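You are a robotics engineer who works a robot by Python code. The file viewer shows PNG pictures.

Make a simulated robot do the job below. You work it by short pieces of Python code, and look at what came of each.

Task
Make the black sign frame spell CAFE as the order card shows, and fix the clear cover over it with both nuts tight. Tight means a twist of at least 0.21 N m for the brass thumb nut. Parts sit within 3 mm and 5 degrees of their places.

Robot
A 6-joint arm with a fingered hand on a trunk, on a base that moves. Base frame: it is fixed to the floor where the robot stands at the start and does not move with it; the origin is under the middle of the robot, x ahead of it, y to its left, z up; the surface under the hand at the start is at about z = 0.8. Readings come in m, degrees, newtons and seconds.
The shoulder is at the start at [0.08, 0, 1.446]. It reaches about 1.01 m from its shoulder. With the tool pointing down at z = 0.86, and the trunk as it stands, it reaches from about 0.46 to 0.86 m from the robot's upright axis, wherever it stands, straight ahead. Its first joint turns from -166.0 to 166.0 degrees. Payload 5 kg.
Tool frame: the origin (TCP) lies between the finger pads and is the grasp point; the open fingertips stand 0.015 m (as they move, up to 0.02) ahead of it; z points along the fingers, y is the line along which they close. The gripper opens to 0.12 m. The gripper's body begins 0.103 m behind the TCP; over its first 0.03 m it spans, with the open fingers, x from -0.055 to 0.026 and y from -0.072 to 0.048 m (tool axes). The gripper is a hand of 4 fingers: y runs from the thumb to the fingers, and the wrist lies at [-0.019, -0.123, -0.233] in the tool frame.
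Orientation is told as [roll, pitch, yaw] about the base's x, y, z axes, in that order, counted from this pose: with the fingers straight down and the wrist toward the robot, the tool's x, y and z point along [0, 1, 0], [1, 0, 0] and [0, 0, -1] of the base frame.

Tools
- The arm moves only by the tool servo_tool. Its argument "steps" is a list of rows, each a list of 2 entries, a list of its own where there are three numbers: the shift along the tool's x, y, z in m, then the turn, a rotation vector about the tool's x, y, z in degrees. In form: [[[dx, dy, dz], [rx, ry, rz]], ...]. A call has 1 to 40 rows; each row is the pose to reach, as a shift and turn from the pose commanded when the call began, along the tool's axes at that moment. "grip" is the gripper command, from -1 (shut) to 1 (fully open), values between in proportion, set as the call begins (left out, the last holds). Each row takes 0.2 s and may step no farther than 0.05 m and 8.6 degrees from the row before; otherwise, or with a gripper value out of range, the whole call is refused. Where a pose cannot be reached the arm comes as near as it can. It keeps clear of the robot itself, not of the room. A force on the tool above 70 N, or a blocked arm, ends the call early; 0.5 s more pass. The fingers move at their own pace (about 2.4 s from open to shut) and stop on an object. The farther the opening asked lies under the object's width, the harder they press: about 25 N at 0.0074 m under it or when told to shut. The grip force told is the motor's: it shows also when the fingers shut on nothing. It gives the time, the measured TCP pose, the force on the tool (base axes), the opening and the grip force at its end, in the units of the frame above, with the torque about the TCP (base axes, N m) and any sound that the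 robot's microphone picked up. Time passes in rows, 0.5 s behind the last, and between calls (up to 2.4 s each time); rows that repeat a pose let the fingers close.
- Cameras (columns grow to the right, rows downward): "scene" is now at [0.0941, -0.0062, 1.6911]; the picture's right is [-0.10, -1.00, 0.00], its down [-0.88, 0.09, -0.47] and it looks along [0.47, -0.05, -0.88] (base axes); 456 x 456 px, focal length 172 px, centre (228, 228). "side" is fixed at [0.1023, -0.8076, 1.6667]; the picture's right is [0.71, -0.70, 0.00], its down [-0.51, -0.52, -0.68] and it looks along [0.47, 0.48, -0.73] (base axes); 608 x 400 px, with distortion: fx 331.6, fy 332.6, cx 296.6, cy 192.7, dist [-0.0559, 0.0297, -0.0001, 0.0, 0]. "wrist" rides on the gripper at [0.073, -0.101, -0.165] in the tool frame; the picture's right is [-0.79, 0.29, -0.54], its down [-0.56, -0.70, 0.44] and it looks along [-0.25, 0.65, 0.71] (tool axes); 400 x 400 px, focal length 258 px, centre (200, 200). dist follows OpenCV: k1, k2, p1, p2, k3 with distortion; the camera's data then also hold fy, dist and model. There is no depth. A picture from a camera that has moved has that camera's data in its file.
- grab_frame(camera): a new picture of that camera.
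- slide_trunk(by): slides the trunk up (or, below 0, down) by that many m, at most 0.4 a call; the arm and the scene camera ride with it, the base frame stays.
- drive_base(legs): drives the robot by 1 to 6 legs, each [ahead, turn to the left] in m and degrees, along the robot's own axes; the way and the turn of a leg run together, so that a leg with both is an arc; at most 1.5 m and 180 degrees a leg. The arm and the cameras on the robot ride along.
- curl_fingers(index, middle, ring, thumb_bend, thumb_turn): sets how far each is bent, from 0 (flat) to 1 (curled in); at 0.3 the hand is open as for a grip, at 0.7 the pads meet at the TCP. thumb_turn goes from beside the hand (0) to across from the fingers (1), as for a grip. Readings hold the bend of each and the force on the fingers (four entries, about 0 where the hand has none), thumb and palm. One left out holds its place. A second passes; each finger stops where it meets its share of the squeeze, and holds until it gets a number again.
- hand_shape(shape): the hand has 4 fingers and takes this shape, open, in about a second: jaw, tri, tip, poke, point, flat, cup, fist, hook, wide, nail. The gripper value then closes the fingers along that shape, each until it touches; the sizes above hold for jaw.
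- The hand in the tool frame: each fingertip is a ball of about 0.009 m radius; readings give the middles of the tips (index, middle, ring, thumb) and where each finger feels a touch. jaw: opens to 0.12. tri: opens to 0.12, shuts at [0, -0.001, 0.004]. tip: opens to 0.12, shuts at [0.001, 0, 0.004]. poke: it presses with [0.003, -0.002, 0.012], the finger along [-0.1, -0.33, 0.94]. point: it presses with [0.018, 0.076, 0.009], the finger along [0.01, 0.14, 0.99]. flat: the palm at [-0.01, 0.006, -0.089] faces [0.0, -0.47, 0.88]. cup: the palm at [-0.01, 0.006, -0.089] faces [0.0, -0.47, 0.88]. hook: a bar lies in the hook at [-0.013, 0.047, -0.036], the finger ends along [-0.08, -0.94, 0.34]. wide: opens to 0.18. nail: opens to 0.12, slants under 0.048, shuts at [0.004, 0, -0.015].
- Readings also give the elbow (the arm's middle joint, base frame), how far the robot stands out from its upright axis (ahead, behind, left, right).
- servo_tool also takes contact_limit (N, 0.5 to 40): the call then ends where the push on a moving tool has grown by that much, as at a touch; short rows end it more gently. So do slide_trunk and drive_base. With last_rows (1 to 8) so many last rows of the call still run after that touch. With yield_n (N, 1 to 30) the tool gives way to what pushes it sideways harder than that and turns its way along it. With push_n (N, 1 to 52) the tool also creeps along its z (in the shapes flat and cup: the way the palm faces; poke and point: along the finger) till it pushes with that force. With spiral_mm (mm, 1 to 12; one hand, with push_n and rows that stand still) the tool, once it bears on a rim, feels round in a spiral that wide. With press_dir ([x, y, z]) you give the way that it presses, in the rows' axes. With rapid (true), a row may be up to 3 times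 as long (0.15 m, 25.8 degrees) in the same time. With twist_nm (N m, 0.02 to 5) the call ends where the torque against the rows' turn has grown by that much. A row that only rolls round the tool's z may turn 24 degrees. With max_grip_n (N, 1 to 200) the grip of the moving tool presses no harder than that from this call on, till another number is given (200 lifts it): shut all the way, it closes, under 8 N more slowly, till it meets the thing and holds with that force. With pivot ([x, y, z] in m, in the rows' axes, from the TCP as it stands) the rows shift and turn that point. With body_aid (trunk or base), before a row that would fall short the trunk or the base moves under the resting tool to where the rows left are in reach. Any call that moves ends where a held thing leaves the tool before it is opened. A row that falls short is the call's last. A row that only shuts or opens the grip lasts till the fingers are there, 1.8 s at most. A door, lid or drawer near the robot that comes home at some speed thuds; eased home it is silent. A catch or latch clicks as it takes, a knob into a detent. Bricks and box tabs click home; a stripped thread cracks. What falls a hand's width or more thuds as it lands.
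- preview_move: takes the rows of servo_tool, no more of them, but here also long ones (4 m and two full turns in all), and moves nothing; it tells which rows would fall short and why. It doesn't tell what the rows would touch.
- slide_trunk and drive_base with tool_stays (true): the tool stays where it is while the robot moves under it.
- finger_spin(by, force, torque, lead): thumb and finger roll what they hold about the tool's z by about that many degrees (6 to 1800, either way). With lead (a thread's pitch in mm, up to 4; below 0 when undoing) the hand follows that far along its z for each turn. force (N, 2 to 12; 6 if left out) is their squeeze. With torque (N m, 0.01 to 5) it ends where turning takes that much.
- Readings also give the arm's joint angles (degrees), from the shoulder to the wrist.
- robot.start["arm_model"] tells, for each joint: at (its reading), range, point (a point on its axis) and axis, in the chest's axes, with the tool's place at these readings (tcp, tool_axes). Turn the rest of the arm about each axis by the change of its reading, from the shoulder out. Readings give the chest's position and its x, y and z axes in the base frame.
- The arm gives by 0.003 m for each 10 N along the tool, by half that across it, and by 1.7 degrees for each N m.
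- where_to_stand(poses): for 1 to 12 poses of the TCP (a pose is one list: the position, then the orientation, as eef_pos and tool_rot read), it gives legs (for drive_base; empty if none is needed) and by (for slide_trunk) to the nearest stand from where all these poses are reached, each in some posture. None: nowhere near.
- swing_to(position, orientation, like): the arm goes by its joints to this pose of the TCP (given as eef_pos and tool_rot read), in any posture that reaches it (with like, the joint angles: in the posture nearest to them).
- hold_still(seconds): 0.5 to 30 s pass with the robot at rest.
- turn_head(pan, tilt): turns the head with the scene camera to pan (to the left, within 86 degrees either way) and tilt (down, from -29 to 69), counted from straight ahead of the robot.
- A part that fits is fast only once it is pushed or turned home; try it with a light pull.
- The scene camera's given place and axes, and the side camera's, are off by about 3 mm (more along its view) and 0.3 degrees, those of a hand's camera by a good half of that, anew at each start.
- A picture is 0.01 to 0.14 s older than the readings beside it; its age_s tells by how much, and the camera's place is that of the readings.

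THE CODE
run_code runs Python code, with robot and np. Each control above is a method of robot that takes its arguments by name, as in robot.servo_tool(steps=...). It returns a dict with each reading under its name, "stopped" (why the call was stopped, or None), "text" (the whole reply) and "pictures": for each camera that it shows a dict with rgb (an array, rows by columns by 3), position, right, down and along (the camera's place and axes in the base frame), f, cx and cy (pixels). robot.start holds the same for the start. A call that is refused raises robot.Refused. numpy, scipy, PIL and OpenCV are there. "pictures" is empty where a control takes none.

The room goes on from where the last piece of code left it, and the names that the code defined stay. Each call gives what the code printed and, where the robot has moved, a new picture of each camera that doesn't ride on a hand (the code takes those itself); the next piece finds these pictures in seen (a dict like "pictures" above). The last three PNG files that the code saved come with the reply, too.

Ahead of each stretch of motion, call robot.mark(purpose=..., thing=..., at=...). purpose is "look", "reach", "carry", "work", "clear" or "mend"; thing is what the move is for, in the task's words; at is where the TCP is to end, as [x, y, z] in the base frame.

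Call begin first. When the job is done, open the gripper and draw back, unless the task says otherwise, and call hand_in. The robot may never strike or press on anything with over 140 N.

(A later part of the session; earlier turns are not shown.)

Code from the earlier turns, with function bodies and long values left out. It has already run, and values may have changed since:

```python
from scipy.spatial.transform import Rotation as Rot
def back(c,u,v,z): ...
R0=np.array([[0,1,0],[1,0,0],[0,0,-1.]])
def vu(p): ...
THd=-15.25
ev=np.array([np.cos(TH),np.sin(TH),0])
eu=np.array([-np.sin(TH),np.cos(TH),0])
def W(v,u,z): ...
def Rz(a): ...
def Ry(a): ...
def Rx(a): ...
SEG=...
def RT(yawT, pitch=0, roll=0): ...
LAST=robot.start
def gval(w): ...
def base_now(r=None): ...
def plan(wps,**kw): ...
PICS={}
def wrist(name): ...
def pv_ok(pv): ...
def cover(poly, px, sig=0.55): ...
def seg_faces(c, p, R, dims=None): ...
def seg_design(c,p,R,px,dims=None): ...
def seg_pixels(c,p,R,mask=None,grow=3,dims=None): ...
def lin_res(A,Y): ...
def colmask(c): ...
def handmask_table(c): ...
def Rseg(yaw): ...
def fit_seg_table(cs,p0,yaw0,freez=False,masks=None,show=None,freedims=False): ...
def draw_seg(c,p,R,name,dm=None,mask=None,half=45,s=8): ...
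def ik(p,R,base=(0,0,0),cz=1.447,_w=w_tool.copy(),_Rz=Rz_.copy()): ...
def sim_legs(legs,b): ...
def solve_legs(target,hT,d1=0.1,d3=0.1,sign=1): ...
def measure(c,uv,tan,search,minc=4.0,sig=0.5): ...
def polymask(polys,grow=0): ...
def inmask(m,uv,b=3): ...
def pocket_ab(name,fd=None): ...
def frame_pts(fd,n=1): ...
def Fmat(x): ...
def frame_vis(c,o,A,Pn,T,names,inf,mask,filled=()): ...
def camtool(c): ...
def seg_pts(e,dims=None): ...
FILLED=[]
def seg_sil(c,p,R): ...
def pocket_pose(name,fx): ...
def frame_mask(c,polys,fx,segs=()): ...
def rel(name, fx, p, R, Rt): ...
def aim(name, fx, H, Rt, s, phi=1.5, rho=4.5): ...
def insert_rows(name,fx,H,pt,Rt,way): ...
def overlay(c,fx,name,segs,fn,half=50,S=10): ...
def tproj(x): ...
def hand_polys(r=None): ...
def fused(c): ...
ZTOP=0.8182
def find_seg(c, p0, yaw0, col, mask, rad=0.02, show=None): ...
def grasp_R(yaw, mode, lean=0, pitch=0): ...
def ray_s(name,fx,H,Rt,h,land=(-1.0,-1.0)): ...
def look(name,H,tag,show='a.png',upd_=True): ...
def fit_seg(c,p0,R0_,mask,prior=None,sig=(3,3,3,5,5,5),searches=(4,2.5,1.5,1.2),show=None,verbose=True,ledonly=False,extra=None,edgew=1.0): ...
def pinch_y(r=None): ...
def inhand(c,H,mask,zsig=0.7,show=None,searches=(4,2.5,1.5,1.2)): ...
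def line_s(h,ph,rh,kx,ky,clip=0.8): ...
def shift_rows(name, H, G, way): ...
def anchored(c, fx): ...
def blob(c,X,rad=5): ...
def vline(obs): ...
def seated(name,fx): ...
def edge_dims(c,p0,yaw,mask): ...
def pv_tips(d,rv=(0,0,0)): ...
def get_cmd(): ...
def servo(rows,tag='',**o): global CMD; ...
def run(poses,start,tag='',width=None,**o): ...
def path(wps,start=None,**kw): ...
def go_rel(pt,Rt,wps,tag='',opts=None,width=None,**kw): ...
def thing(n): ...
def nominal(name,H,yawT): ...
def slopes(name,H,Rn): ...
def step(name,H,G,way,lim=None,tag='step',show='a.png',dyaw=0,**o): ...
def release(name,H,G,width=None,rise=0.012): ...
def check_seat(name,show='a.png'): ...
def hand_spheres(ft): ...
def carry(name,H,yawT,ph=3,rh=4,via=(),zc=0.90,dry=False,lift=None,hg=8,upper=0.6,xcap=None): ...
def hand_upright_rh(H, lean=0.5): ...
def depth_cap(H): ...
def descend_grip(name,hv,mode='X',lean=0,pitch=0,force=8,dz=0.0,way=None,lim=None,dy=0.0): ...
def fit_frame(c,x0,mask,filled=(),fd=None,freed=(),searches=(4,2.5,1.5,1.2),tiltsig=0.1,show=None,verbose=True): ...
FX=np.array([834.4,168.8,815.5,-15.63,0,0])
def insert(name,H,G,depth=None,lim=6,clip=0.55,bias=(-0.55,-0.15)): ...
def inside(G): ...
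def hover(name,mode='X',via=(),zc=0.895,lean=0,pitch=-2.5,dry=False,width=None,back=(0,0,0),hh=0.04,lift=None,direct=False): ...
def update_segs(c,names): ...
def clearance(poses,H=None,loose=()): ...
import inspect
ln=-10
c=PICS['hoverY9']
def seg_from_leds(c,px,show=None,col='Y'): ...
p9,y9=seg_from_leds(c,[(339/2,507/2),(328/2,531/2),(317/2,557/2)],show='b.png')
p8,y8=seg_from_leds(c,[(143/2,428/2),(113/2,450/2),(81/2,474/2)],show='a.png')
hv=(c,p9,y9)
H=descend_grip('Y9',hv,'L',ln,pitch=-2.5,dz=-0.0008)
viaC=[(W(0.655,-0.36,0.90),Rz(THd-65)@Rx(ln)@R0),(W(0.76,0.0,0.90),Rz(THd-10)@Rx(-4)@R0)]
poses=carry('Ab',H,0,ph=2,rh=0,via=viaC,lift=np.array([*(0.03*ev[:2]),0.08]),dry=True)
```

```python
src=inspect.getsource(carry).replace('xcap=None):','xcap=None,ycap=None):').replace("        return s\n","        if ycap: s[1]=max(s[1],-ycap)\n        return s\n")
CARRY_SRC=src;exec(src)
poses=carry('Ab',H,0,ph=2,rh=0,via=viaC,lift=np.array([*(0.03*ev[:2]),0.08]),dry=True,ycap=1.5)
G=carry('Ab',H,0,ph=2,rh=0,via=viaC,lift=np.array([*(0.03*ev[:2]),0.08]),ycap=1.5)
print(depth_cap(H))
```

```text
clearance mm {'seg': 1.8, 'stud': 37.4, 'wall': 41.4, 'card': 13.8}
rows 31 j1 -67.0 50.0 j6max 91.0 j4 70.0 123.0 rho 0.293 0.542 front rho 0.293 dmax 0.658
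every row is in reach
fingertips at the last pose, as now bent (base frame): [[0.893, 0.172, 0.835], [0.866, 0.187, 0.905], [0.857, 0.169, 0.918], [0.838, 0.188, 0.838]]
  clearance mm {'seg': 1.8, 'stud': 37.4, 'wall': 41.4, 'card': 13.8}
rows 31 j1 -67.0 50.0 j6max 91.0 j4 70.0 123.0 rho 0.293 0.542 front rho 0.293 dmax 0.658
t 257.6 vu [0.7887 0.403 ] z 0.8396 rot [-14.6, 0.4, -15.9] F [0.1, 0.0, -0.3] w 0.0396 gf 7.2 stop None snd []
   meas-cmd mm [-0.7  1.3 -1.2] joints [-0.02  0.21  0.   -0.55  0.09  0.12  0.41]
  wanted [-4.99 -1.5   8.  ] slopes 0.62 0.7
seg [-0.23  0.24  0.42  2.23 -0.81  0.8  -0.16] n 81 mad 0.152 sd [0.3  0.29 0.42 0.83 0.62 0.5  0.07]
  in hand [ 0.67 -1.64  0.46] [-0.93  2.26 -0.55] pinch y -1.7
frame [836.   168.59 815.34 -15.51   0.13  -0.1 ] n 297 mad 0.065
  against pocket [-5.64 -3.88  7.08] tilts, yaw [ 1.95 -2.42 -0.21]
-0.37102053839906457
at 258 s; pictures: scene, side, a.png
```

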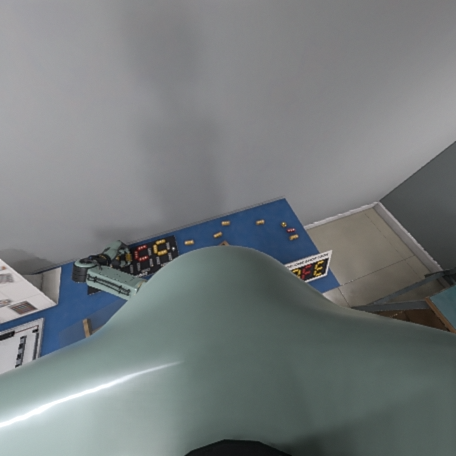

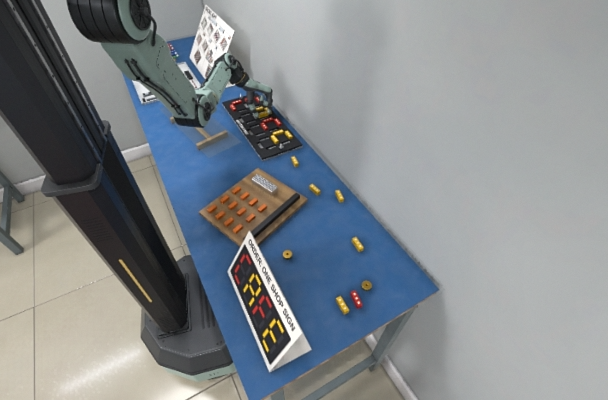

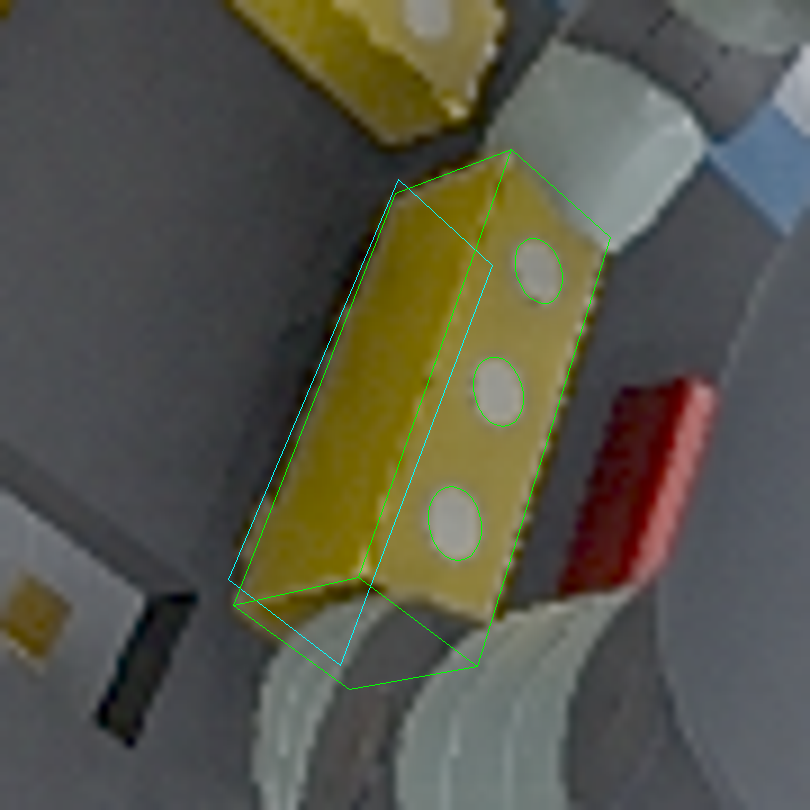

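```python
G=step('Ab',H,G,[(-2.0,-1.3,3.7,2),(-1.0,-0.4,1.8,1),(-0.6,-0.1,-1.0,2)],lim=6)
print(inside(G),depth_cap(H))
if inside(G):
    ok=release('Ab',H,G,width=0.050)
    if ok: SEG.pop('Y9',None)
print(FILLED)
```

```text
t 258.9 vu [0.7952 0.3988] z 0.833 rot [-14.6, 0.3, -15.9] F [0.1, 0.3, 0.0] w 0.0397 gf 8.3 stop None snd []
   meas-cmd mm [0.6 0.4 0.3] joints [-0.1   0.24  0.   -0.38  0.11  0.09  0.4 ]
   [[-0.0001, 0.0207, 0.0051], None, None, [0.0003, -0.0227, 0.0031]] [7.6, 0.1, 0.1, 0.0, 7.3, 0.0]
seg [-0.01  0.12  0.15  0.73 -1.13  1.07 -0.22] n 82 mad 0.186 sd [0.3  0.29 0.42 0.9  0.65 0.54 0.07]
  in hand [ 0.6  -1.43  0.75] [-1.3   0.77 -0.82] pinch y -1.54
frame [833.8  169.41 816.19 -15.63   0.16  -0.09] n 272 mad 0.059
  against pocket [-0.37  0.56 -0.64] tilts, yaw [ 1.65 -3.92 -0.5 ]
   error [0.23 0.66 0.36]
True -0.615133953772655
t 261.0 vu [0.7952 0.3986] z 0.8437 rot [-14.6, 0.4, -15.9] F [1.1, 0.1, 0.6] w 0.0508 gf 0.1 stop None snd []
   meas-cmd mm [ 0.5  0.2 -1. ] joints [ 0.02  0.06  0.   -0.27  0.1   0.06  0.26]
   [-0.0002, 0.0348, 0.0044] [0.0003, -0.0359, 0.0035]
frame [834.17 167.84 815.21 -15.7    0.06  -0.02] n 276 mad 0.052
seg [-0.26 -0.2  -0.07 -0.19 -0.02  0.21 -0.1 ] n 30 mad 0.077 sd [0.2  0.23 0.33 2.37 0.64 0.41 0.07]
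  seated? True offset [-0.26 -0.2  -0.07] [-0.2 -0.   0.2]
['Cd', 'Cf', 'Ca', 'Ce', 'Fa', 'Aa', 'Ea', 'Ff', 'Fg', 'Ef', 'Eg', 'Af', 'Ab']
at 261 s; pictures: scene, side, a.png
```

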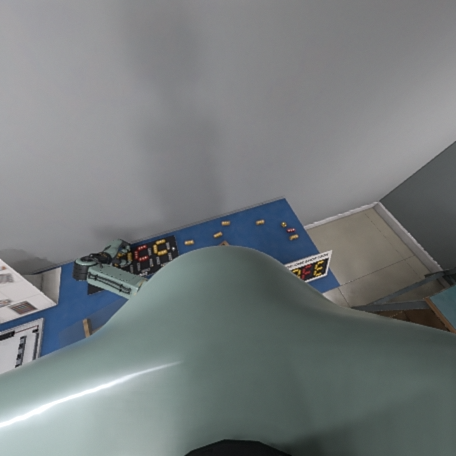

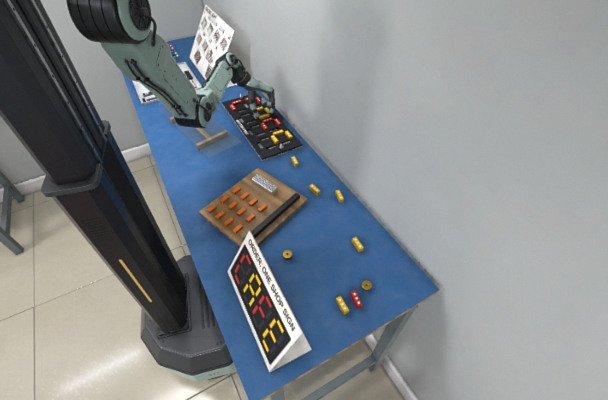

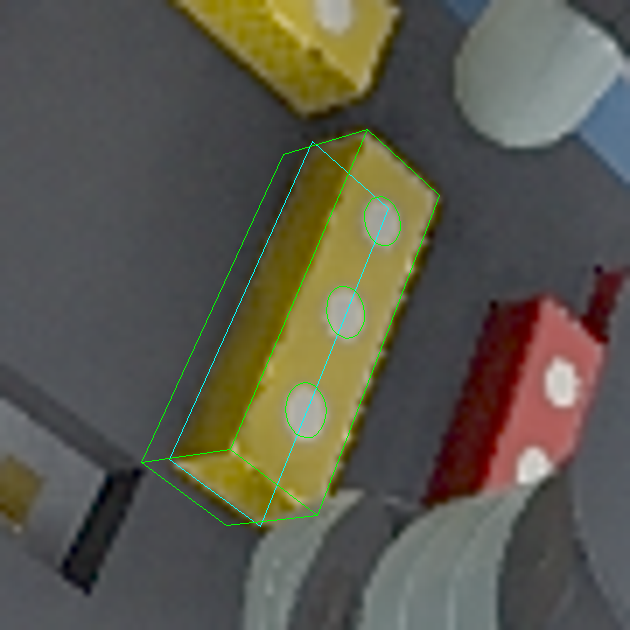

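```python
poses=hover('Y3',mode='X',via=[(W(0.775,0.1,0.90),RT(-3))],dry=True)
cl=clearance(poses)
if cl['wall']>5: hv=hover('Y3',mode='X',via=[(W(0.775,0.1,0.90),RT(-3))])
```

```text
clearance mm {'seg': 56.1, 'stud': 45.1, 'wall': 6.8, 'card': 136.2}
rows 17 j1 -66.0 9.0 j6max 88.0 j4 73.0 118.0 rho 0.326 0.542 front rho 0.326 dmax 0.648
every row is in reach
fingertips at the last pose, as now bent (base frame): [[0.784, -0.372, 0.856], [0.742, -0.361, 0.915], [0.729, -0.379, 0.925], [0.723, -0.338, 0.855]]
  clearance mm {'seg': 56.1, 'stud': 45.1, 'wall': 6.8, 'card': 136.2}
rows 17 j1 -66.0 9.0 j6max 88.0 j4 73.0 118.0 rho 0.326 0.542 front rho 0.326 dmax 0.648
t 264.9 vu [ 0.8204 -0.1441] z 0.8597 rot [0.1, -2.6, -28.5] F [-0.1, -0.1, -0.2] w 0.0326 gf 0.1 stop None snd []
   meas-cmd mm [-0.5  0.6 -0.1] joints [-0.06 -0.    0.    0.05  0.2   0.06 -0.08]
seg [ 2.32  0.55  0.03  0.    0.    0.14 -0.03] n 58 mad 0.055 sd [0.15 0.22 0.38 0.1  0.1  0.46 0.09]
  found [ 0.7538 -0.3581  0.8182] -28.6 moved by [-0.4 -2.7] 0.1
at 265 s; pictures: scene, side, b.png
```

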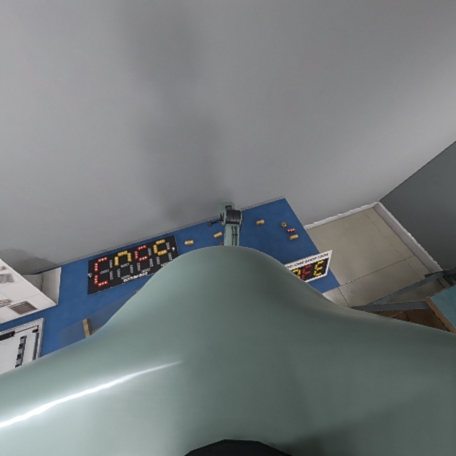

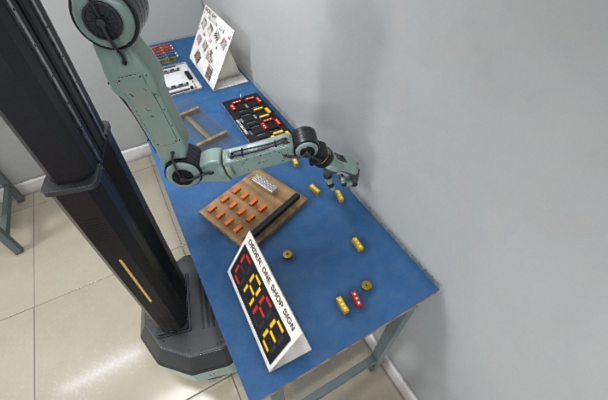

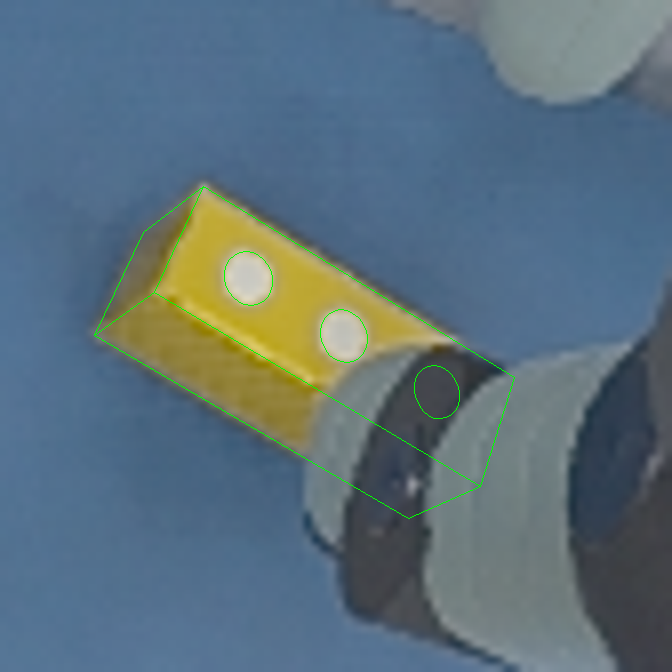

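```python
H=descend_grip('Y3',hv,'X',0,pitch=-2.5,dz=-0.0006)
print(depth_cap(H),hand_upright_rh(H))
poses=carry('Ag',H,0,ph=3,rh=1,via=[(W(0.765,0.1,0.90),RT(-5))],lift=np.array([*(-0.02*ev[:2]),0.08]),dry=True)
```

```text
rows 5 j1 9.0 9.0 j6max 65.0 j4 98.0 103.0 rho 0.382 0.382 front rho 0.382 dmax 0.552
t 266.2 vu [ 0.8202 -0.1482] z 0.8189 rot [0.1, -2.6, -28.5] F [-0.5, -0.1, -0.1] w 0.0326 gf 0.1 stop None snd []
   meas-cmd mm [ 0.7  0.4 -1.1] joints [ 0.01  0.12  0.   -0.43  0.05  0.47  0.01]
seg [ 0.11  1.24  0.4   0.03 -0.01  0.08 -0.1 ] n 75 mad 0.089 sd [0.25 0.4  0.6  0.15 0.15 0.35 0.06]
  before closing: in tool [ 0.98 -0.38  0.78] fused z 0.8192 cmd z 0.8196
t 267.9 vu [ 0.82   -0.1482] z 0.8192 rot [0.0, -2.6, -28.5] F [-0.7, 0.9, -0.3] w 0.0118 gf 7.5 stop None snd []
   meas-cmd mm [ 0.5  0.4 -0.8] joints [ 0.    0.1   0.   -0.41  0.05  0.47  0.01]
   [0.0021, 0.0121, 0.0044] [0.0006, -0.0164, 0.0032] [[0.0021, 0.0061, 0.0053], None, None, [0.0001, -0.007, 0.0029]] [6.8, 0.0, 0.0, 0.0, 6.7, 0.0]
seg [-0.21 -0.01  0.13 -1.1  -0.58  2.91 -0.04] n 57 mad 0.101 sd [0.18 0.31 0.44 0.86 0.85 0.69 0.08]
  in hand [ 0.77 -1.44  0.88] [-1.1   0.72 -2.88] pinch y -1.46
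-1.0234860330669282 -0.5967190802064941
  clearance mm {'seg': 3.3, 'stud': 38.0, 'wall': 19.3, 'card': 135.7}
rows 22 j1 -69.0 10.0 j6max 85.0 j4 81.0 120.0 rho 0.312 0.495 front rho 0.312 dmax 0.621
every row is in reach
fingertips at the last pose, as now bent (base frame): [[0.858, 0.217, 0.835], [0.838, 0.207, 0.901], [0.827, 0.187, 0.909], [0.831, 0.224, 0.837]]
at 268 s; pictures: scene, side, a.png
```

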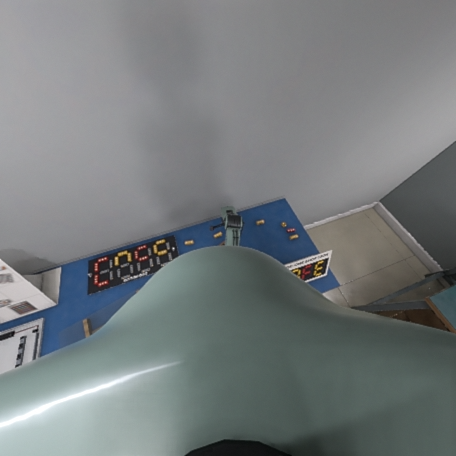

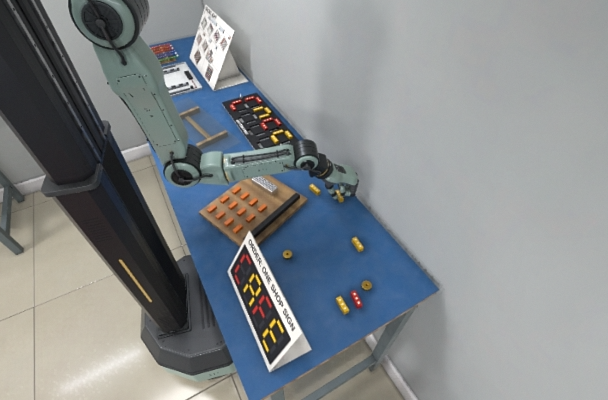

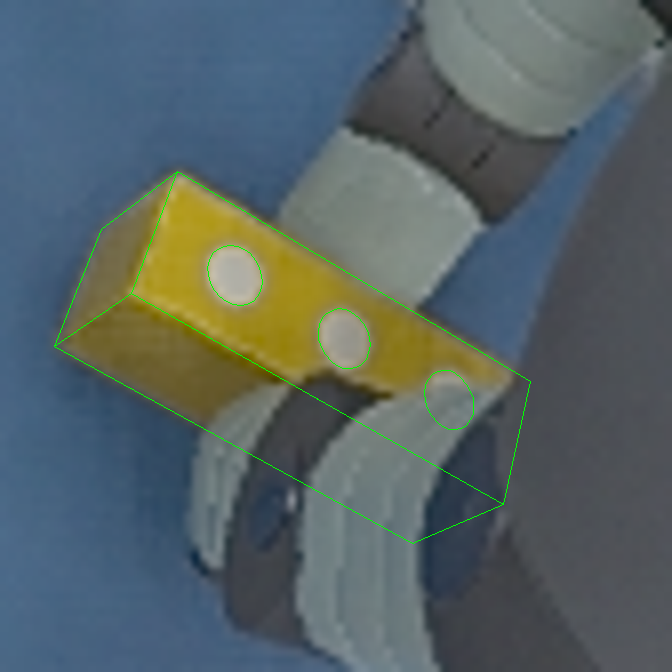

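```python
G=carry('Ag',H,0,ph=3,rh=0.5,via=[(W(0.765,0.1,0.90),RT(-5))],lift=np.array([*(-0.02*ev[:2]),0.08]))
```

```text
clearance mm {'seg': 3.3, 'stud': 38.0, 'wall': 19.3, 'card': 135.7}
rows 22 j1 -69.0 10.0 j6max 85.0 j4 81.0 120.0 rho 0.312 0.494 front rho 0.312 dmax 0.62
t 272.8 vu [0.7582 0.4329] z 0.8391 rot [2.3, -0.5, -18.6] F [0.5, 0.2, -0.5] w 0.0125 gf 7.6 stop None snd []
   meas-cmd mm [-0.7 -0.5 -1.2] joints [ 0.08  0.21  0.   -0.38  0.12 -0.05  0.03]
  wanted [-2.96 -3.73  8.  ] slopes 0.37 0.54
seg [ 0.31  0.    0.99  0.75 -0.84  2.3  -0.03] n 58 mad 0.101 sd [0.17 0.3  0.42 0.88 0.78 0.71 0.08]
  in hand [ 1.3  -1.42  0.02] [ 0.75  0.94 -2.26] pinch y -2.02
frame [835.66 169.88 815.18 -15.65   0.13  -0.08] n 279 mad 0.077
  against pocket [-4.44 -3.96  8.16] tilts, yaw [ 3.06  2.62 -0.69]
at 273 s; pictures: scene, side, a.png
```

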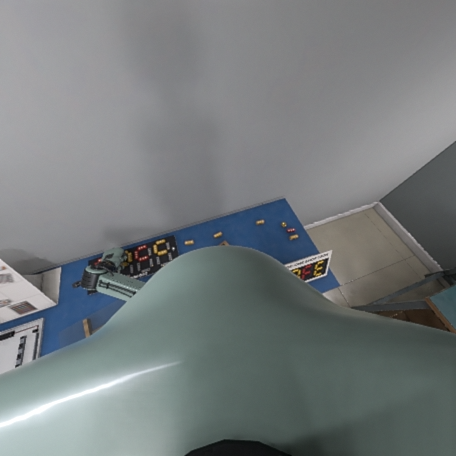

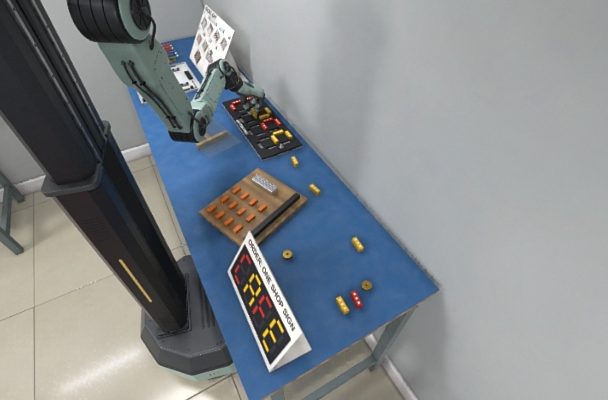

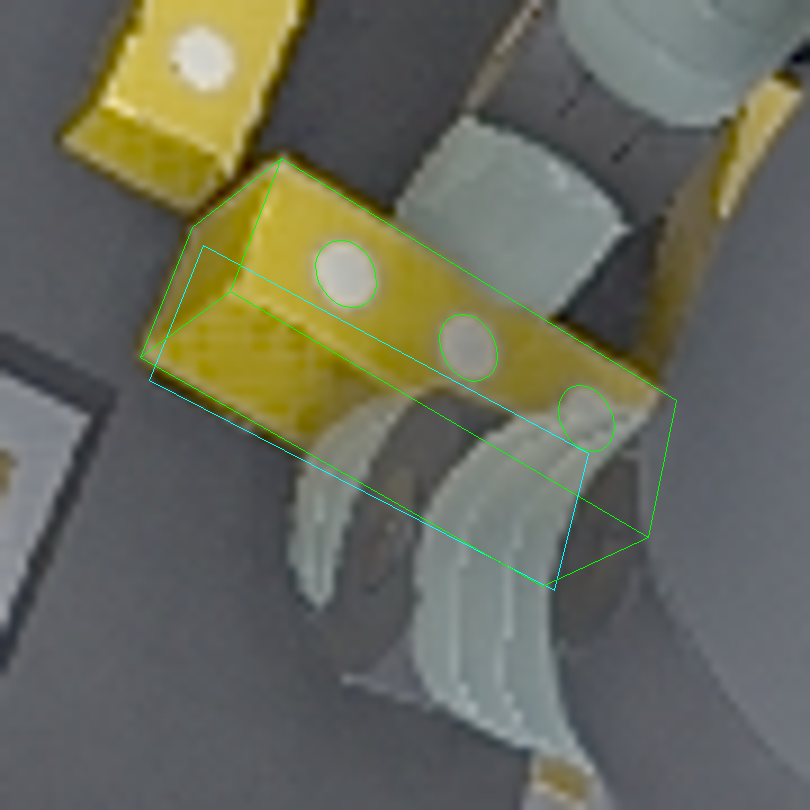

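```python
G=insert('Ag',H,G,bias=(-0.6,-0.2))
print(inside(G))
if inside(G):
    ok=release('Ag',H,G)
    if ok: SEG.pop('Y3',None)
print(FILLED)
```

```text
fingertips would touch at -0.2 going to -0.9
t 274.1 vu [0.7629 0.4302] z 0.8315 rot [2.3, -0.6, -18.6] F [-0.3, -1.4, 0.6] w 0.0126 gf 8.2 stop None snd []
   meas-cmd mm [0.1 1.  0.2] joints [-0.04  0.32  0.   -0.42  0.08 -0.18 -0.02]
   [[0.0017, 0.0058, 0.0025], None, None, [0.0016, -0.0083, 0.0029]] [6.6, 0.0, 0.0, 0.0, 7.2, 0.0]
seg [-0.12 -0.01  0.78  0.63 -2.56  3.11 -0.07] n 58 mad 0.122 sd [0.17 0.3  0.43 0.9  0.82 0.74 0.08]
  in hand [ 0.86 -1.42  0.22] [ 0.63  2.69 -2.99] pinch y -1.82
frame [835.   168.95 814.98 -15.66   0.14  -0.05] n 277 mad 0.073
  against pocket [-0.92  0.16 -0.62] tilts, yaw [4.81 2.42 0.03]
   error [-0.81 -0.19  0.28]
True
t 276.2 vu [0.7628 0.4296] z 0.842 rot [2.3, -0.5, -18.6] F [0.3, -0.1, -0.3] w 0.0236 gf 0.1 stop None snd []
   meas-cmd mm [-0.2  0.4 -1.3] joints [-0.03  0.27  0.   -0.51  0.08 -0.02  0.05]
   [0.0015, 0.0194, 0.0049] [0.001, -0.0209, 0.0029]
frame [834.49 169.09 814.16 -15.62   0.06  -0.06] n 262 mad 0.075
seg [ 0.14 -0.04 -2.92 -0.43 -1.88 -0.08  0.21] n 13 mad 0.303 sd [0.25 0.28 0.57 2.9  2.07 0.49 0.18]
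  seated? False offset [ 0.14 -0.04 -2.92] [-0.4 -1.9 -0.1]
['Cd', 'Cf', 'Ca', 'Ce', 'Fa', 'Aa', 'Ea', 'Ff', 'Fg', 'Ef', 'Eg', 'Af', 'Ab']
at 276 s; pictures: scene, side, a.png
```

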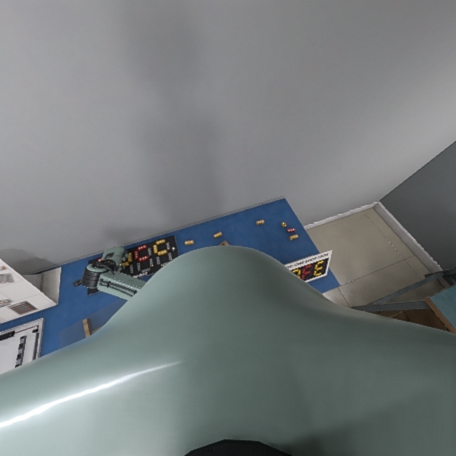

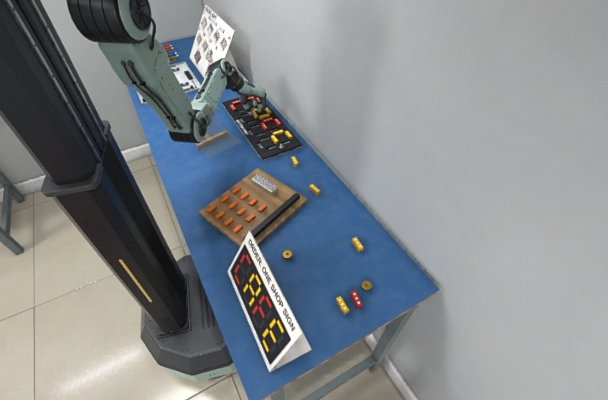

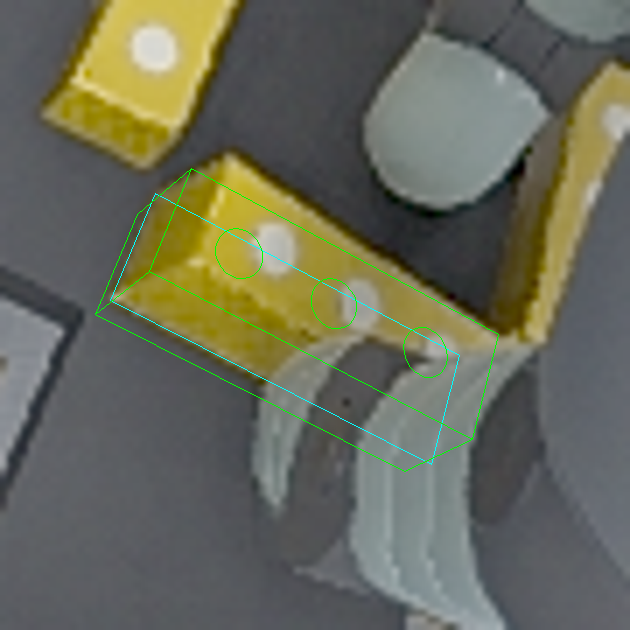

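```python
c=PICS['seatAg'];hp,ix=hand_polys();fx=fit_frame(c,FX,frame_mask(c,hp+[ix],FX,[seated('Ag',FX)]),filled=FILLED+['Ag'])
p0,R0s=seated('Ag',fx);pt,Rt=camtool(c)
for tilt,dzz in ((8,0.004),(-8,0.004),(11,0.005)):
    Ri=R0s@Ry(tilt);p,R=fit_seg(c,p0+np.array([0,0,dzz])-0.002*eu,Ri,polymask(hp+[ix],2),sig=(3,0.5,3,4,10,1),searches=(4,3,2,1.5,1.2),edgew=0.7)
    s,ang,_,_=rel('Ag',fx,p,R,Rt);print(tilt,s.round(2),ang.round(2))
    if tilt==8: pk,Rk=p,R;overlay(c,fx,'Ag',[(p,R)],'a.png',half=45,S=9)
    if tilt==-8: overlay(c,fx,'Ag',[(p,R)],'b.png',half=45,S=9)
```

```text
frame [834.49 169.09 814.16 -15.62   0.06  -0.06] n 262 mad 0.075
seg [  0.18   0.12  -0.81  -0.13 -17.66   0.26  -0.15] n 57 mad 0.112 sd [0.16 0.41 0.76 0.94 0.83 0.62 0.08]
8 [-0.75 -0.08 -2.6 ] [ 9.66 -0.14  0.27]
seg [-0.05  0.11 -0.83 -0.02 -1.78  0.33 -0.15] n 57 mad 0.109 sd [0.34 0.41 0.69 0.95 0.82 0.6  0.08]
-8 [-0.79 -0.09 -2.6 ] [ 9.78 -0.07  0.33]
seg [  0.41   0.15  -1.71  -0.11 -20.62   0.24  -0.15] n 57 mad 0.113 sd [0.13 0.41 0.76 0.94 0.83 0.62 0.08]
11 [-0.76 -0.12 -2.53] [ 9.62 -0.11  0.26]
at 276 s; pictures: a.png, b.png
```

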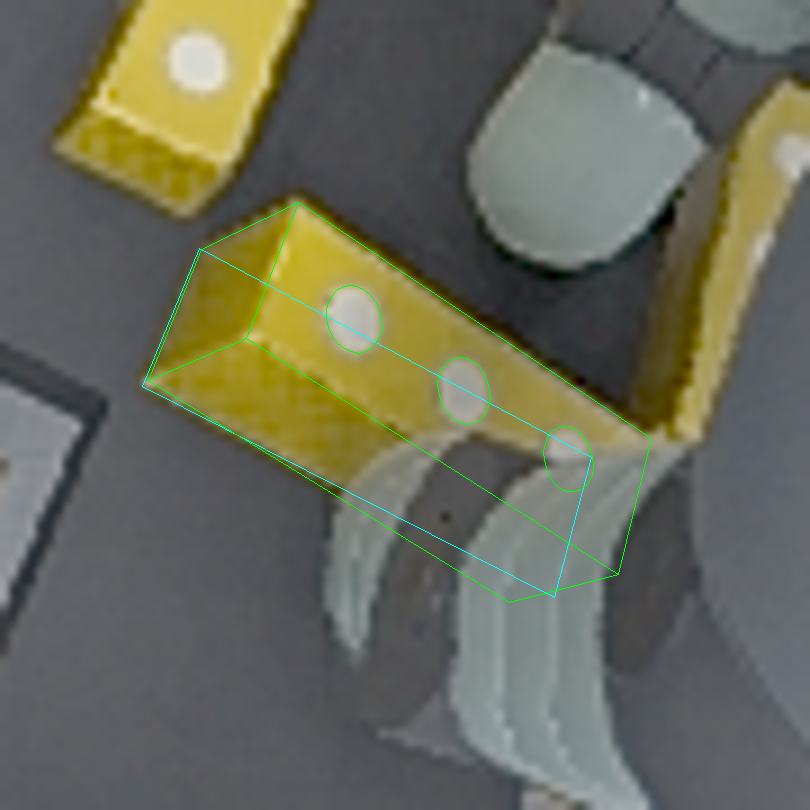

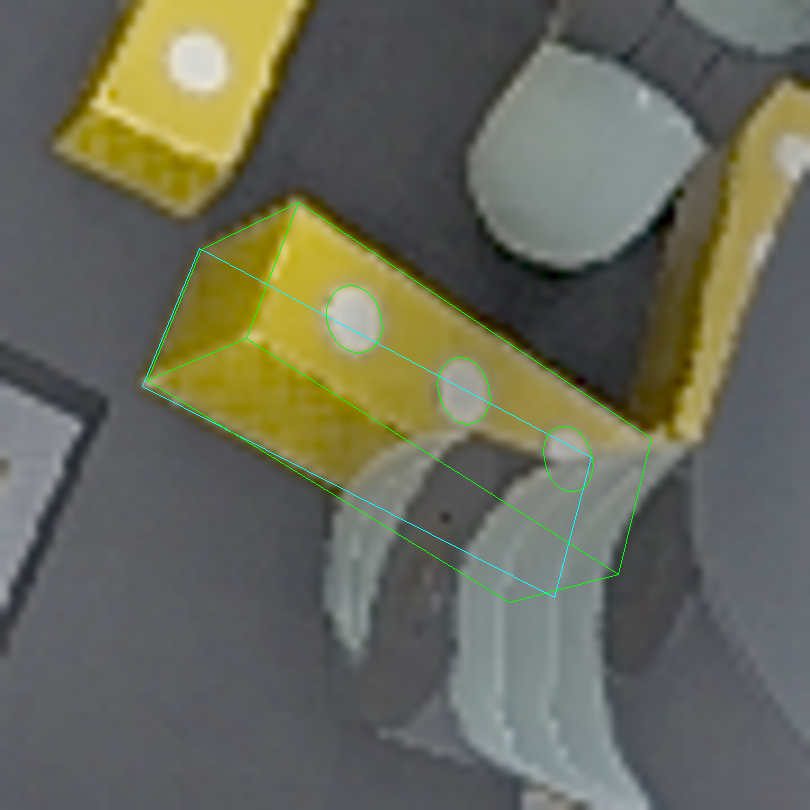

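```python
def press_home(name,c,fx,sx=-11,h0=15.7,h1=10.6,lim=5,dry=False):
    pt,Rt=camtool(c);_,_,B,pc=rel(name,fx,*seated(name,fx),Rt);ft=np.array(LAST['fingertips'][0])
    at=lambda x,h:pc+B@np.array([x,0,h+11.6])/1000-Rt@ft
    up=pt+np.array([0,0,max(0.002,at(sx,h0+5)[2]-pt[2])])
    poses=path([(up,Rt),(at(sx,h0+5),Rt),(at(sx,h0+1.0),Rt)],(pt,Rt),blend=0.005,acc=0.006,endv=0.002)
    poses+=[(at(sx+0.3,h0-1.2),Rt),(at(sx,h0-3),Rt),(at(sx-1,h1),Rt)]
    print([np.round((p-pt)*1000,1) for p,_ in poses])
    if dry: return
    robot.mark(purpose='mend',thing='segment caught on the rim of its pocket',at=[float(x) for x in poses[-1][0]])
    r=run(poses,(pt,Rt),'press '+name,contact_limit=lim);print(r.get('touch'),r['finger forces'])
press_home('Ag',c,fx,dry=True)
press_home('Ag',c,fx)
ok=check_seat('Ag')
```

```text
[array([0. , 0. , 5.6]), array([-5.7,  5.7, 10.7]), array([-13.5,  13.4,  10.7]), array([-17.3,  17.2,   8.6]), array([-17.4,  17.3,   6.7]), array([-17.5,  17. ,   4.5]), array([-17.4,  17.3,   2.7]), array([-17.1,  18.3,   0.6])]
[array([0. , 0. , 5.6]), array([-5.7,  5.7, 10.7]), array([-13.5,  13.4,  10.7]), array([-17.3,  17.2,   8.6]), array([-17.4,  17.3,   6.7]), array([-17.5,  17. ,   4.5]), array([-17.4,  17.3,   2.7]), array([-17.1,  18.3,   0.6])]
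rows 8 j1 -70.0 -67.0 j6max 78.0 j4 81.0 83.0 rho 0.492 0.495 front rho None dmax 0.619
t 278.6 vu [0.7419 0.4417] z 0.8424 rot [2.3, -0.5, -18.6] F [-0.2, -1.2, 0.4] w 0.0236 gf 0.2 stop None snd []
   meas-cmd mm [ 0.  -0.7 -1.5] joints [ 0.09  0.13  0.   -0.27  0.09 -0.16 -0.09]
None [0.1, 0.0, 0.0, 0.1, 0.0, 0.0]
frame [834.36 169.03 815.72 -15.59   0.15  -0.06] n 291 mad 0.071
seg [-0.01  0.04 -0.47 -0.79 -0.49 -0.11 -0.14] n 22 mad 0.113 sd [0.19 0.25 0.42 2.72 0.98 0.45 0.1 ]
  seated? True offset [-0.01  0.04 -0.47] [-0.8 -0.5 -0.1]
at 279 s; pictures: scene, side, a.png
```

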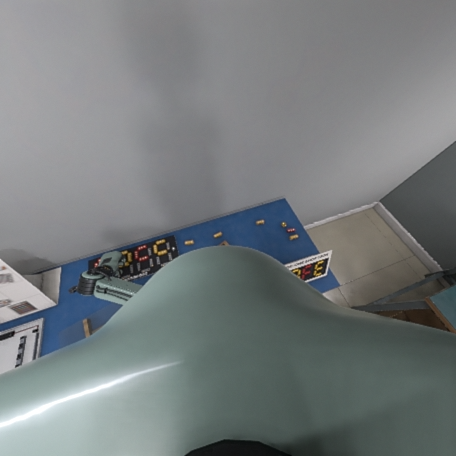

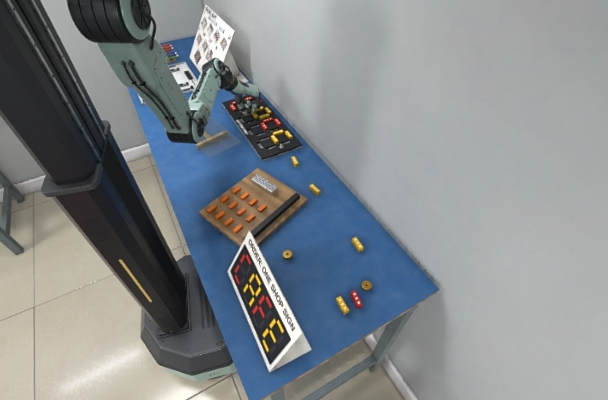

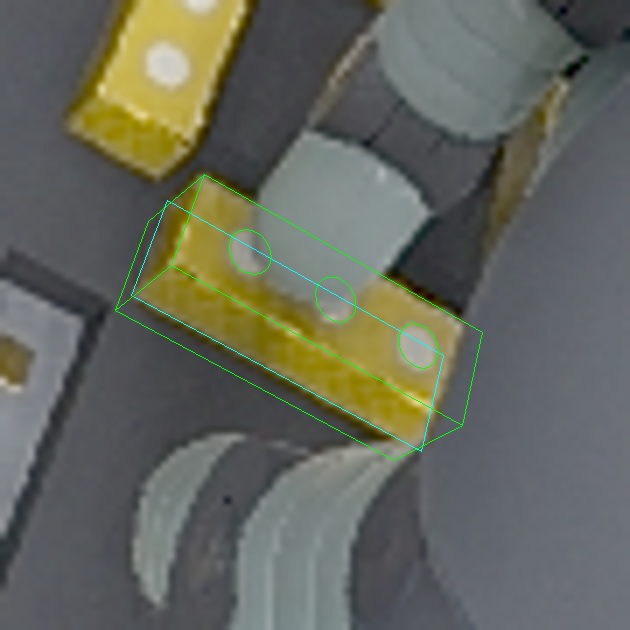

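```python
SEG.pop('Y3',None)
hv=hover('Y2',mode='X',via=[(W(0.755,0.1,0.90),RT(3))])
```

```text
clearance mm {'seg': 56.2, 'stud': 43.6, 'wall': 66.4, 'card': 129.4}
rows 17 j1 -70.0 11.0 j6max 84.0 j4 84.0 122.0 rho 0.298 0.491 front rho 0.298 dmax 0.608
t 282.4 vu [ 0.7659 -0.0819] z 0.86 rot [-0.1, -2.5, -6.2] F [-0.2, -0.8, -0.5] w 0.031 gf 0.1 stop None snd []
   meas-cmd mm [ 2.3 -0.2  0.2] joints [-0.37  0.03  0.   -0.14 -0.28  0.3   0.36]
seg [ 0.85  0.24 -0.06  0.01 -0.01  1.49 -0.06] n 66 mad 0.058 sd [0.12 0.2  0.37 0.1  0.1  0.35 0.08]
  found [ 0.714  -0.2755  0.8181] -6.1 moved by [-1.1  4.9] -0.0
at 282 s; pictures: scene, side, b.png
```

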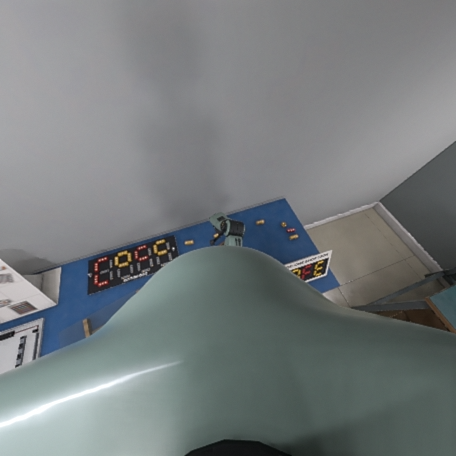

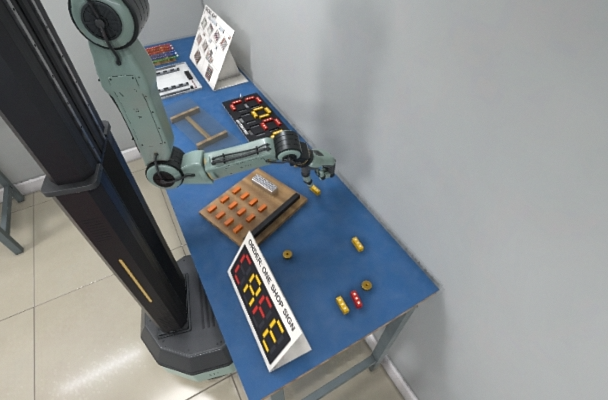

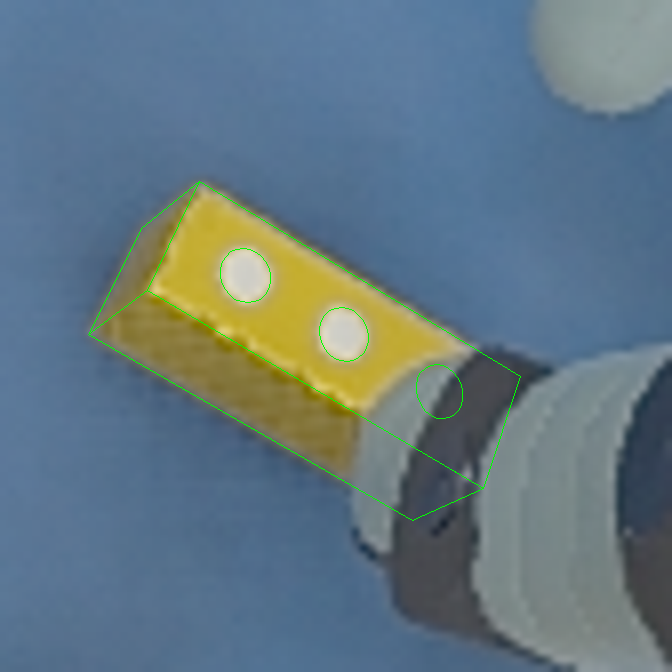

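```python
H=descend_grip('Y2',hv,'X',0,pitch=-2.5,dz=0.0002)
print(depth_cap(H),hand_upright_rh(H))
poses=carry('Ac',H,90,ph=2.5,rh=1,via=[(W(0.75,0.18,0.90),RT(50))],dry=True)
```

```text
rows 5 j1 10.0 10.0 j6max 71.0 j4 106.0 111.0 rho 0.325 0.329 front rho 0.325 dmax 0.514
t 283.8 vu [ 0.7614 -0.0792] z 0.8201 rot [-0.1, -2.5, -6.2] F [-0.7, 0.4, 0.6] w 0.031 gf 0.0 stop None snd []
   meas-cmd mm [ 2.2  1.3 -0.7] joints [-0.36  0.04  0.   -0.14 -0.3   0.33  0.44]
seg [-0.42 -0.14  0.36  0.02 -0.   -0.03 -0.11] n 77 mad 0.094 sd [0.24 0.41 0.6  0.15 0.15 0.37 0.06]
  before closing: in tool [0.05 0.72 2.25] fused z 0.8204 cmd z 0.8204
t 285.5 vu [ 0.7612 -0.0792] z 0.8199 rot [-0.1, -2.5, -6.2] F [0.0, -0.6, 0.2] w 0.0107 gf 7.7 stop None snd []
   meas-cmd mm [ 2.   1.4 -0.9] joints [-0.36  0.04  0.   -0.14 -0.3   0.33  0.34]
   [0.0019, 0.0129, 0.0049] [-0.0002, -0.0159, 0.0029] [[0.0017, 0.0071, 0.0054], None, None, [0.0001, -0.0068, 0.0033]] [7.2, 0.0, 0.0, 0.1, 7.2, 0.0]
seg [-0.64  0.02  0.07 -2.38 -0.25  3.57 -0.07] n 55 mad 0.121 sd [0.18 0.31 0.46 1.19 0.79 0.75 0.08]
  in hand [-0.58 -0.85  2.16] [-2.39  0.4  -3.55] pinch y -0.83
-2.247785194137448 -1.886357252800329
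  clearance mm {'seg': 3.3, 'stud': 37.7, 'wall': 61.5, 'card': 133.3}
rows 20 j1 -47.0 11.0 j6max 88.0 j4 83.0 119.0 rho 0.317 0.486 front rho 0.317 dmax 0.611
every row is in reach
fingertips at the last pose, as now bent (base frame): [[0.807, 0.206, 0.836], [0.816, 0.186, 0.903], [0.836, 0.176, 0.912], [0.8, 0.179, 0.839]]
at 286 s; pictures: scene, side, a.png
```

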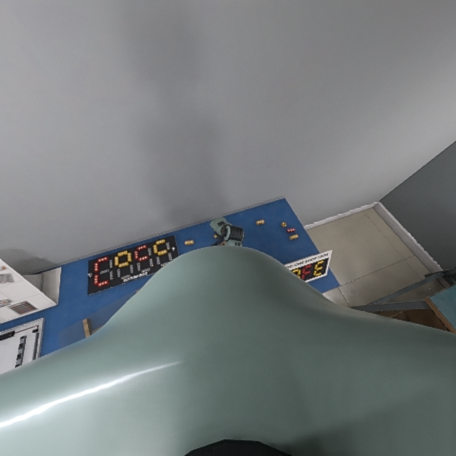

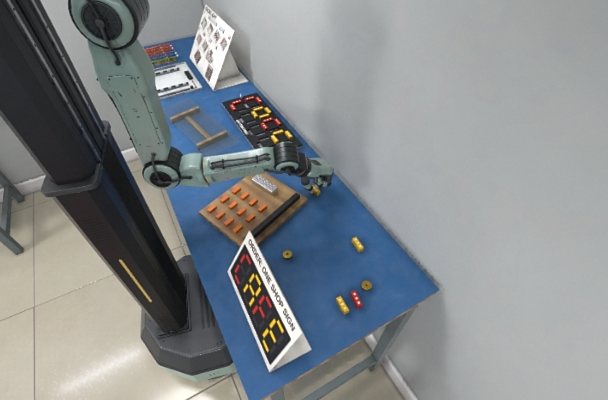

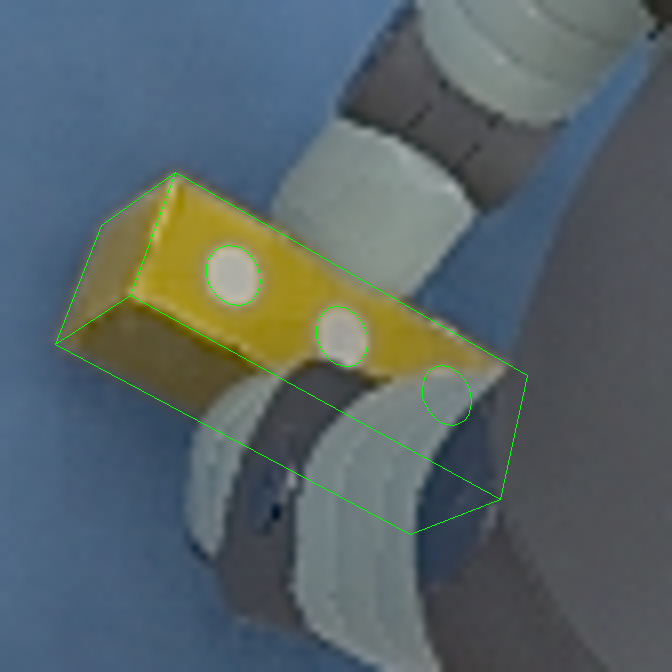

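```python
G=carry('Ac',H,90,ph=2.5,rh=0,via=[(W(0.75,0.18,0.90),RT(50))])
print(depth_cap(H))
```

```text
clearance mm {'seg': 3.3, 'stud': 37.7, 'wall': 61.5, 'card': 133.3}
rows 20 j1 -46.0 11.0 j6max 87.0 j4 84.0 119.0 rho 0.317 0.484 front rho 0.317 dmax 0.61
t 290.0 vu [0.7253 0.3977] z 0.8411 rot [2.1, 0.0, 70.7] F [-0.2, -0.3, 0.3] w 0.0093 gf 7.9 stop None snd []
   meas-cmd mm [-0.5  0.1 -0.6] joints [-0.01  0.06  0.   -0.28  0.11  0.23 -0.14]
  wanted [-3.1  -3.67  8.  ] slopes 0.39 0.52
seg [-0.51  0.15 -0.13 -1.61 -0.57  3.31 -0.04] n 55 mad 0.094 sd [0.18 0.3  0.44 0.89 0.75 0.72 0.08]
  in hand [-0.46 -0.99  2.36] [-1.62  0.72 -3.28] pinch y -0.88
frame [833.5  168.92 815.66 -15.67   0.07   0.06] n 166 mad 0.076
  against pocket [-5.07 -3.12  6.25] tilts, yaw [ 2.84  0.76 -0.25]
-1.917526647708459
at 290 s; pictures: scene, side, a.png
```

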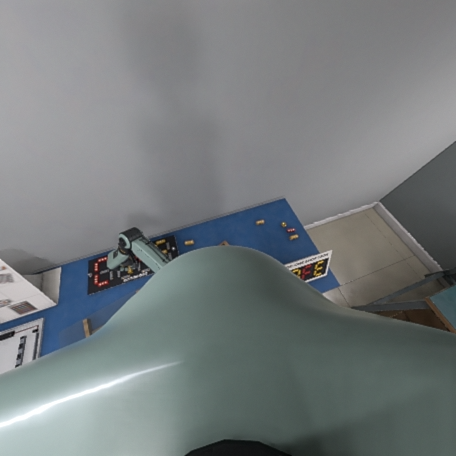

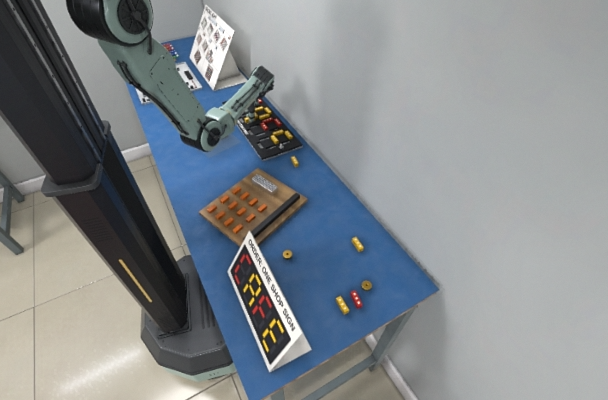

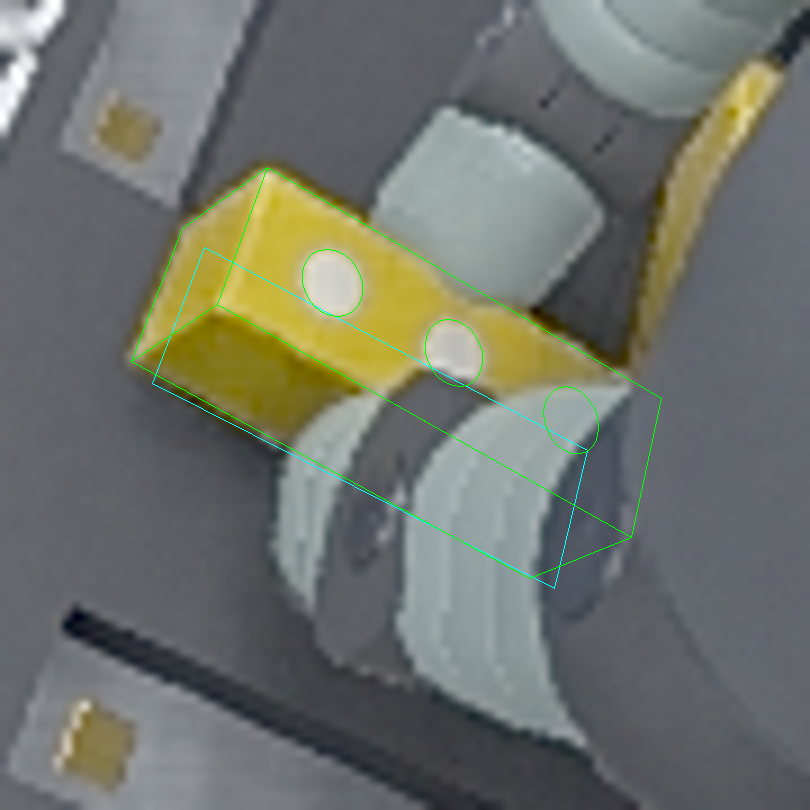

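```python
def inside2(G,G0):
    trail=G['s'][2]+22*np.sin(np.radians(G['ang'][0]));grew=G['ang'][0]-G0['ang'][0]
    print('  trailing end height',round(trail,2),'tilt grew',round(grew,2))
    return inside(G) and (trail<0.2 or (abs(grew)<1.1 and G['s'][0]>-0.6))
G0=G;G=insert('Ac',H,G,bias=(-0.25,-0.2))
if inside2(G,G0):
    ok=release('Ac',H,G)
    if ok: SEG.pop('Y2',None)
print(FILLED)
```

```text
fingertips would touch at -1.9 going to -2.2
t 291.5 vu [0.7305 0.401 ] z 0.8312 rot [2.1, 0.0, 70.7] F [0.1, -0.3, 0.6] w 0.0093 gf 8.4 stop None snd []
   meas-cmd mm [-0.8 -0.  -2. ] joints [-0.   -0.08  0.    0.08 -0.    0.07  0.01]
   [[0.0024, 0.0071, 0.0045], None, None, [-0.0001, -0.0066, 0.0028]] [6.9, 0.0, 0.1, 0.1, 7.0, 0.0]
seg [-0.58  0.12 -0.25 -1.89 -0.36  3.38 -0.08] n 54 mad 0.094 sd [0.18 0.3  0.45 1.08 0.76 0.74 0.08]
  in hand [-0.53 -0.97  2.48] [-1.9   0.5  -3.36] pinch y -0.79
frame [834.23 169.39 815.81 -15.59   0.07   0.06] n 176 mad 0.093
  against pocket [-0.06  0.15 -1.38] tilts, yaw [ 2.65  0.5  -0.22]
   error [-0.36 -0.2   0.82]
  trailing end height -0.36 tilt grew -0.19
t 293.6 vu [0.7318 0.4007] z 0.8448 rot [2.1, 0.0, 70.7] F [0.3, -0.9, 1.2] w 0.0207 gf 0.2 stop None snd []
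   meas-cmd mm [ 0.4 -0.6 -0.4] joints [ 0.09 -0.02  0.   -0.18  0.03  0.18 -0.13]
   [0.0011, 0.0201, 0.0046] [0.0004, -0.0208, 0.0032]
frame [834.79 169.25 817.04 -15.71   0.07   0.05] n 173 mad 0.092
seg [-0.01  0.   -0.06  0.32 -0.42  0.   -0.08] n 20 mad 0.051 sd [0.18 0.25 0.51 2.71 1.41 0.47 0.08]
  seated? True offset [-0.01  0.   -0.06] [ 0.3 -0.4  0. ]
['Cd', 'Cf', 'Ca', 'Ce', 'Fa', 'Aa', 'Ea', 'Ff', 'Fg', 'Ef', 'Eg', 'Af', 'Ab', 'Ag', 'Ac']
at 294 s; pictures: scene, side, a.png
```

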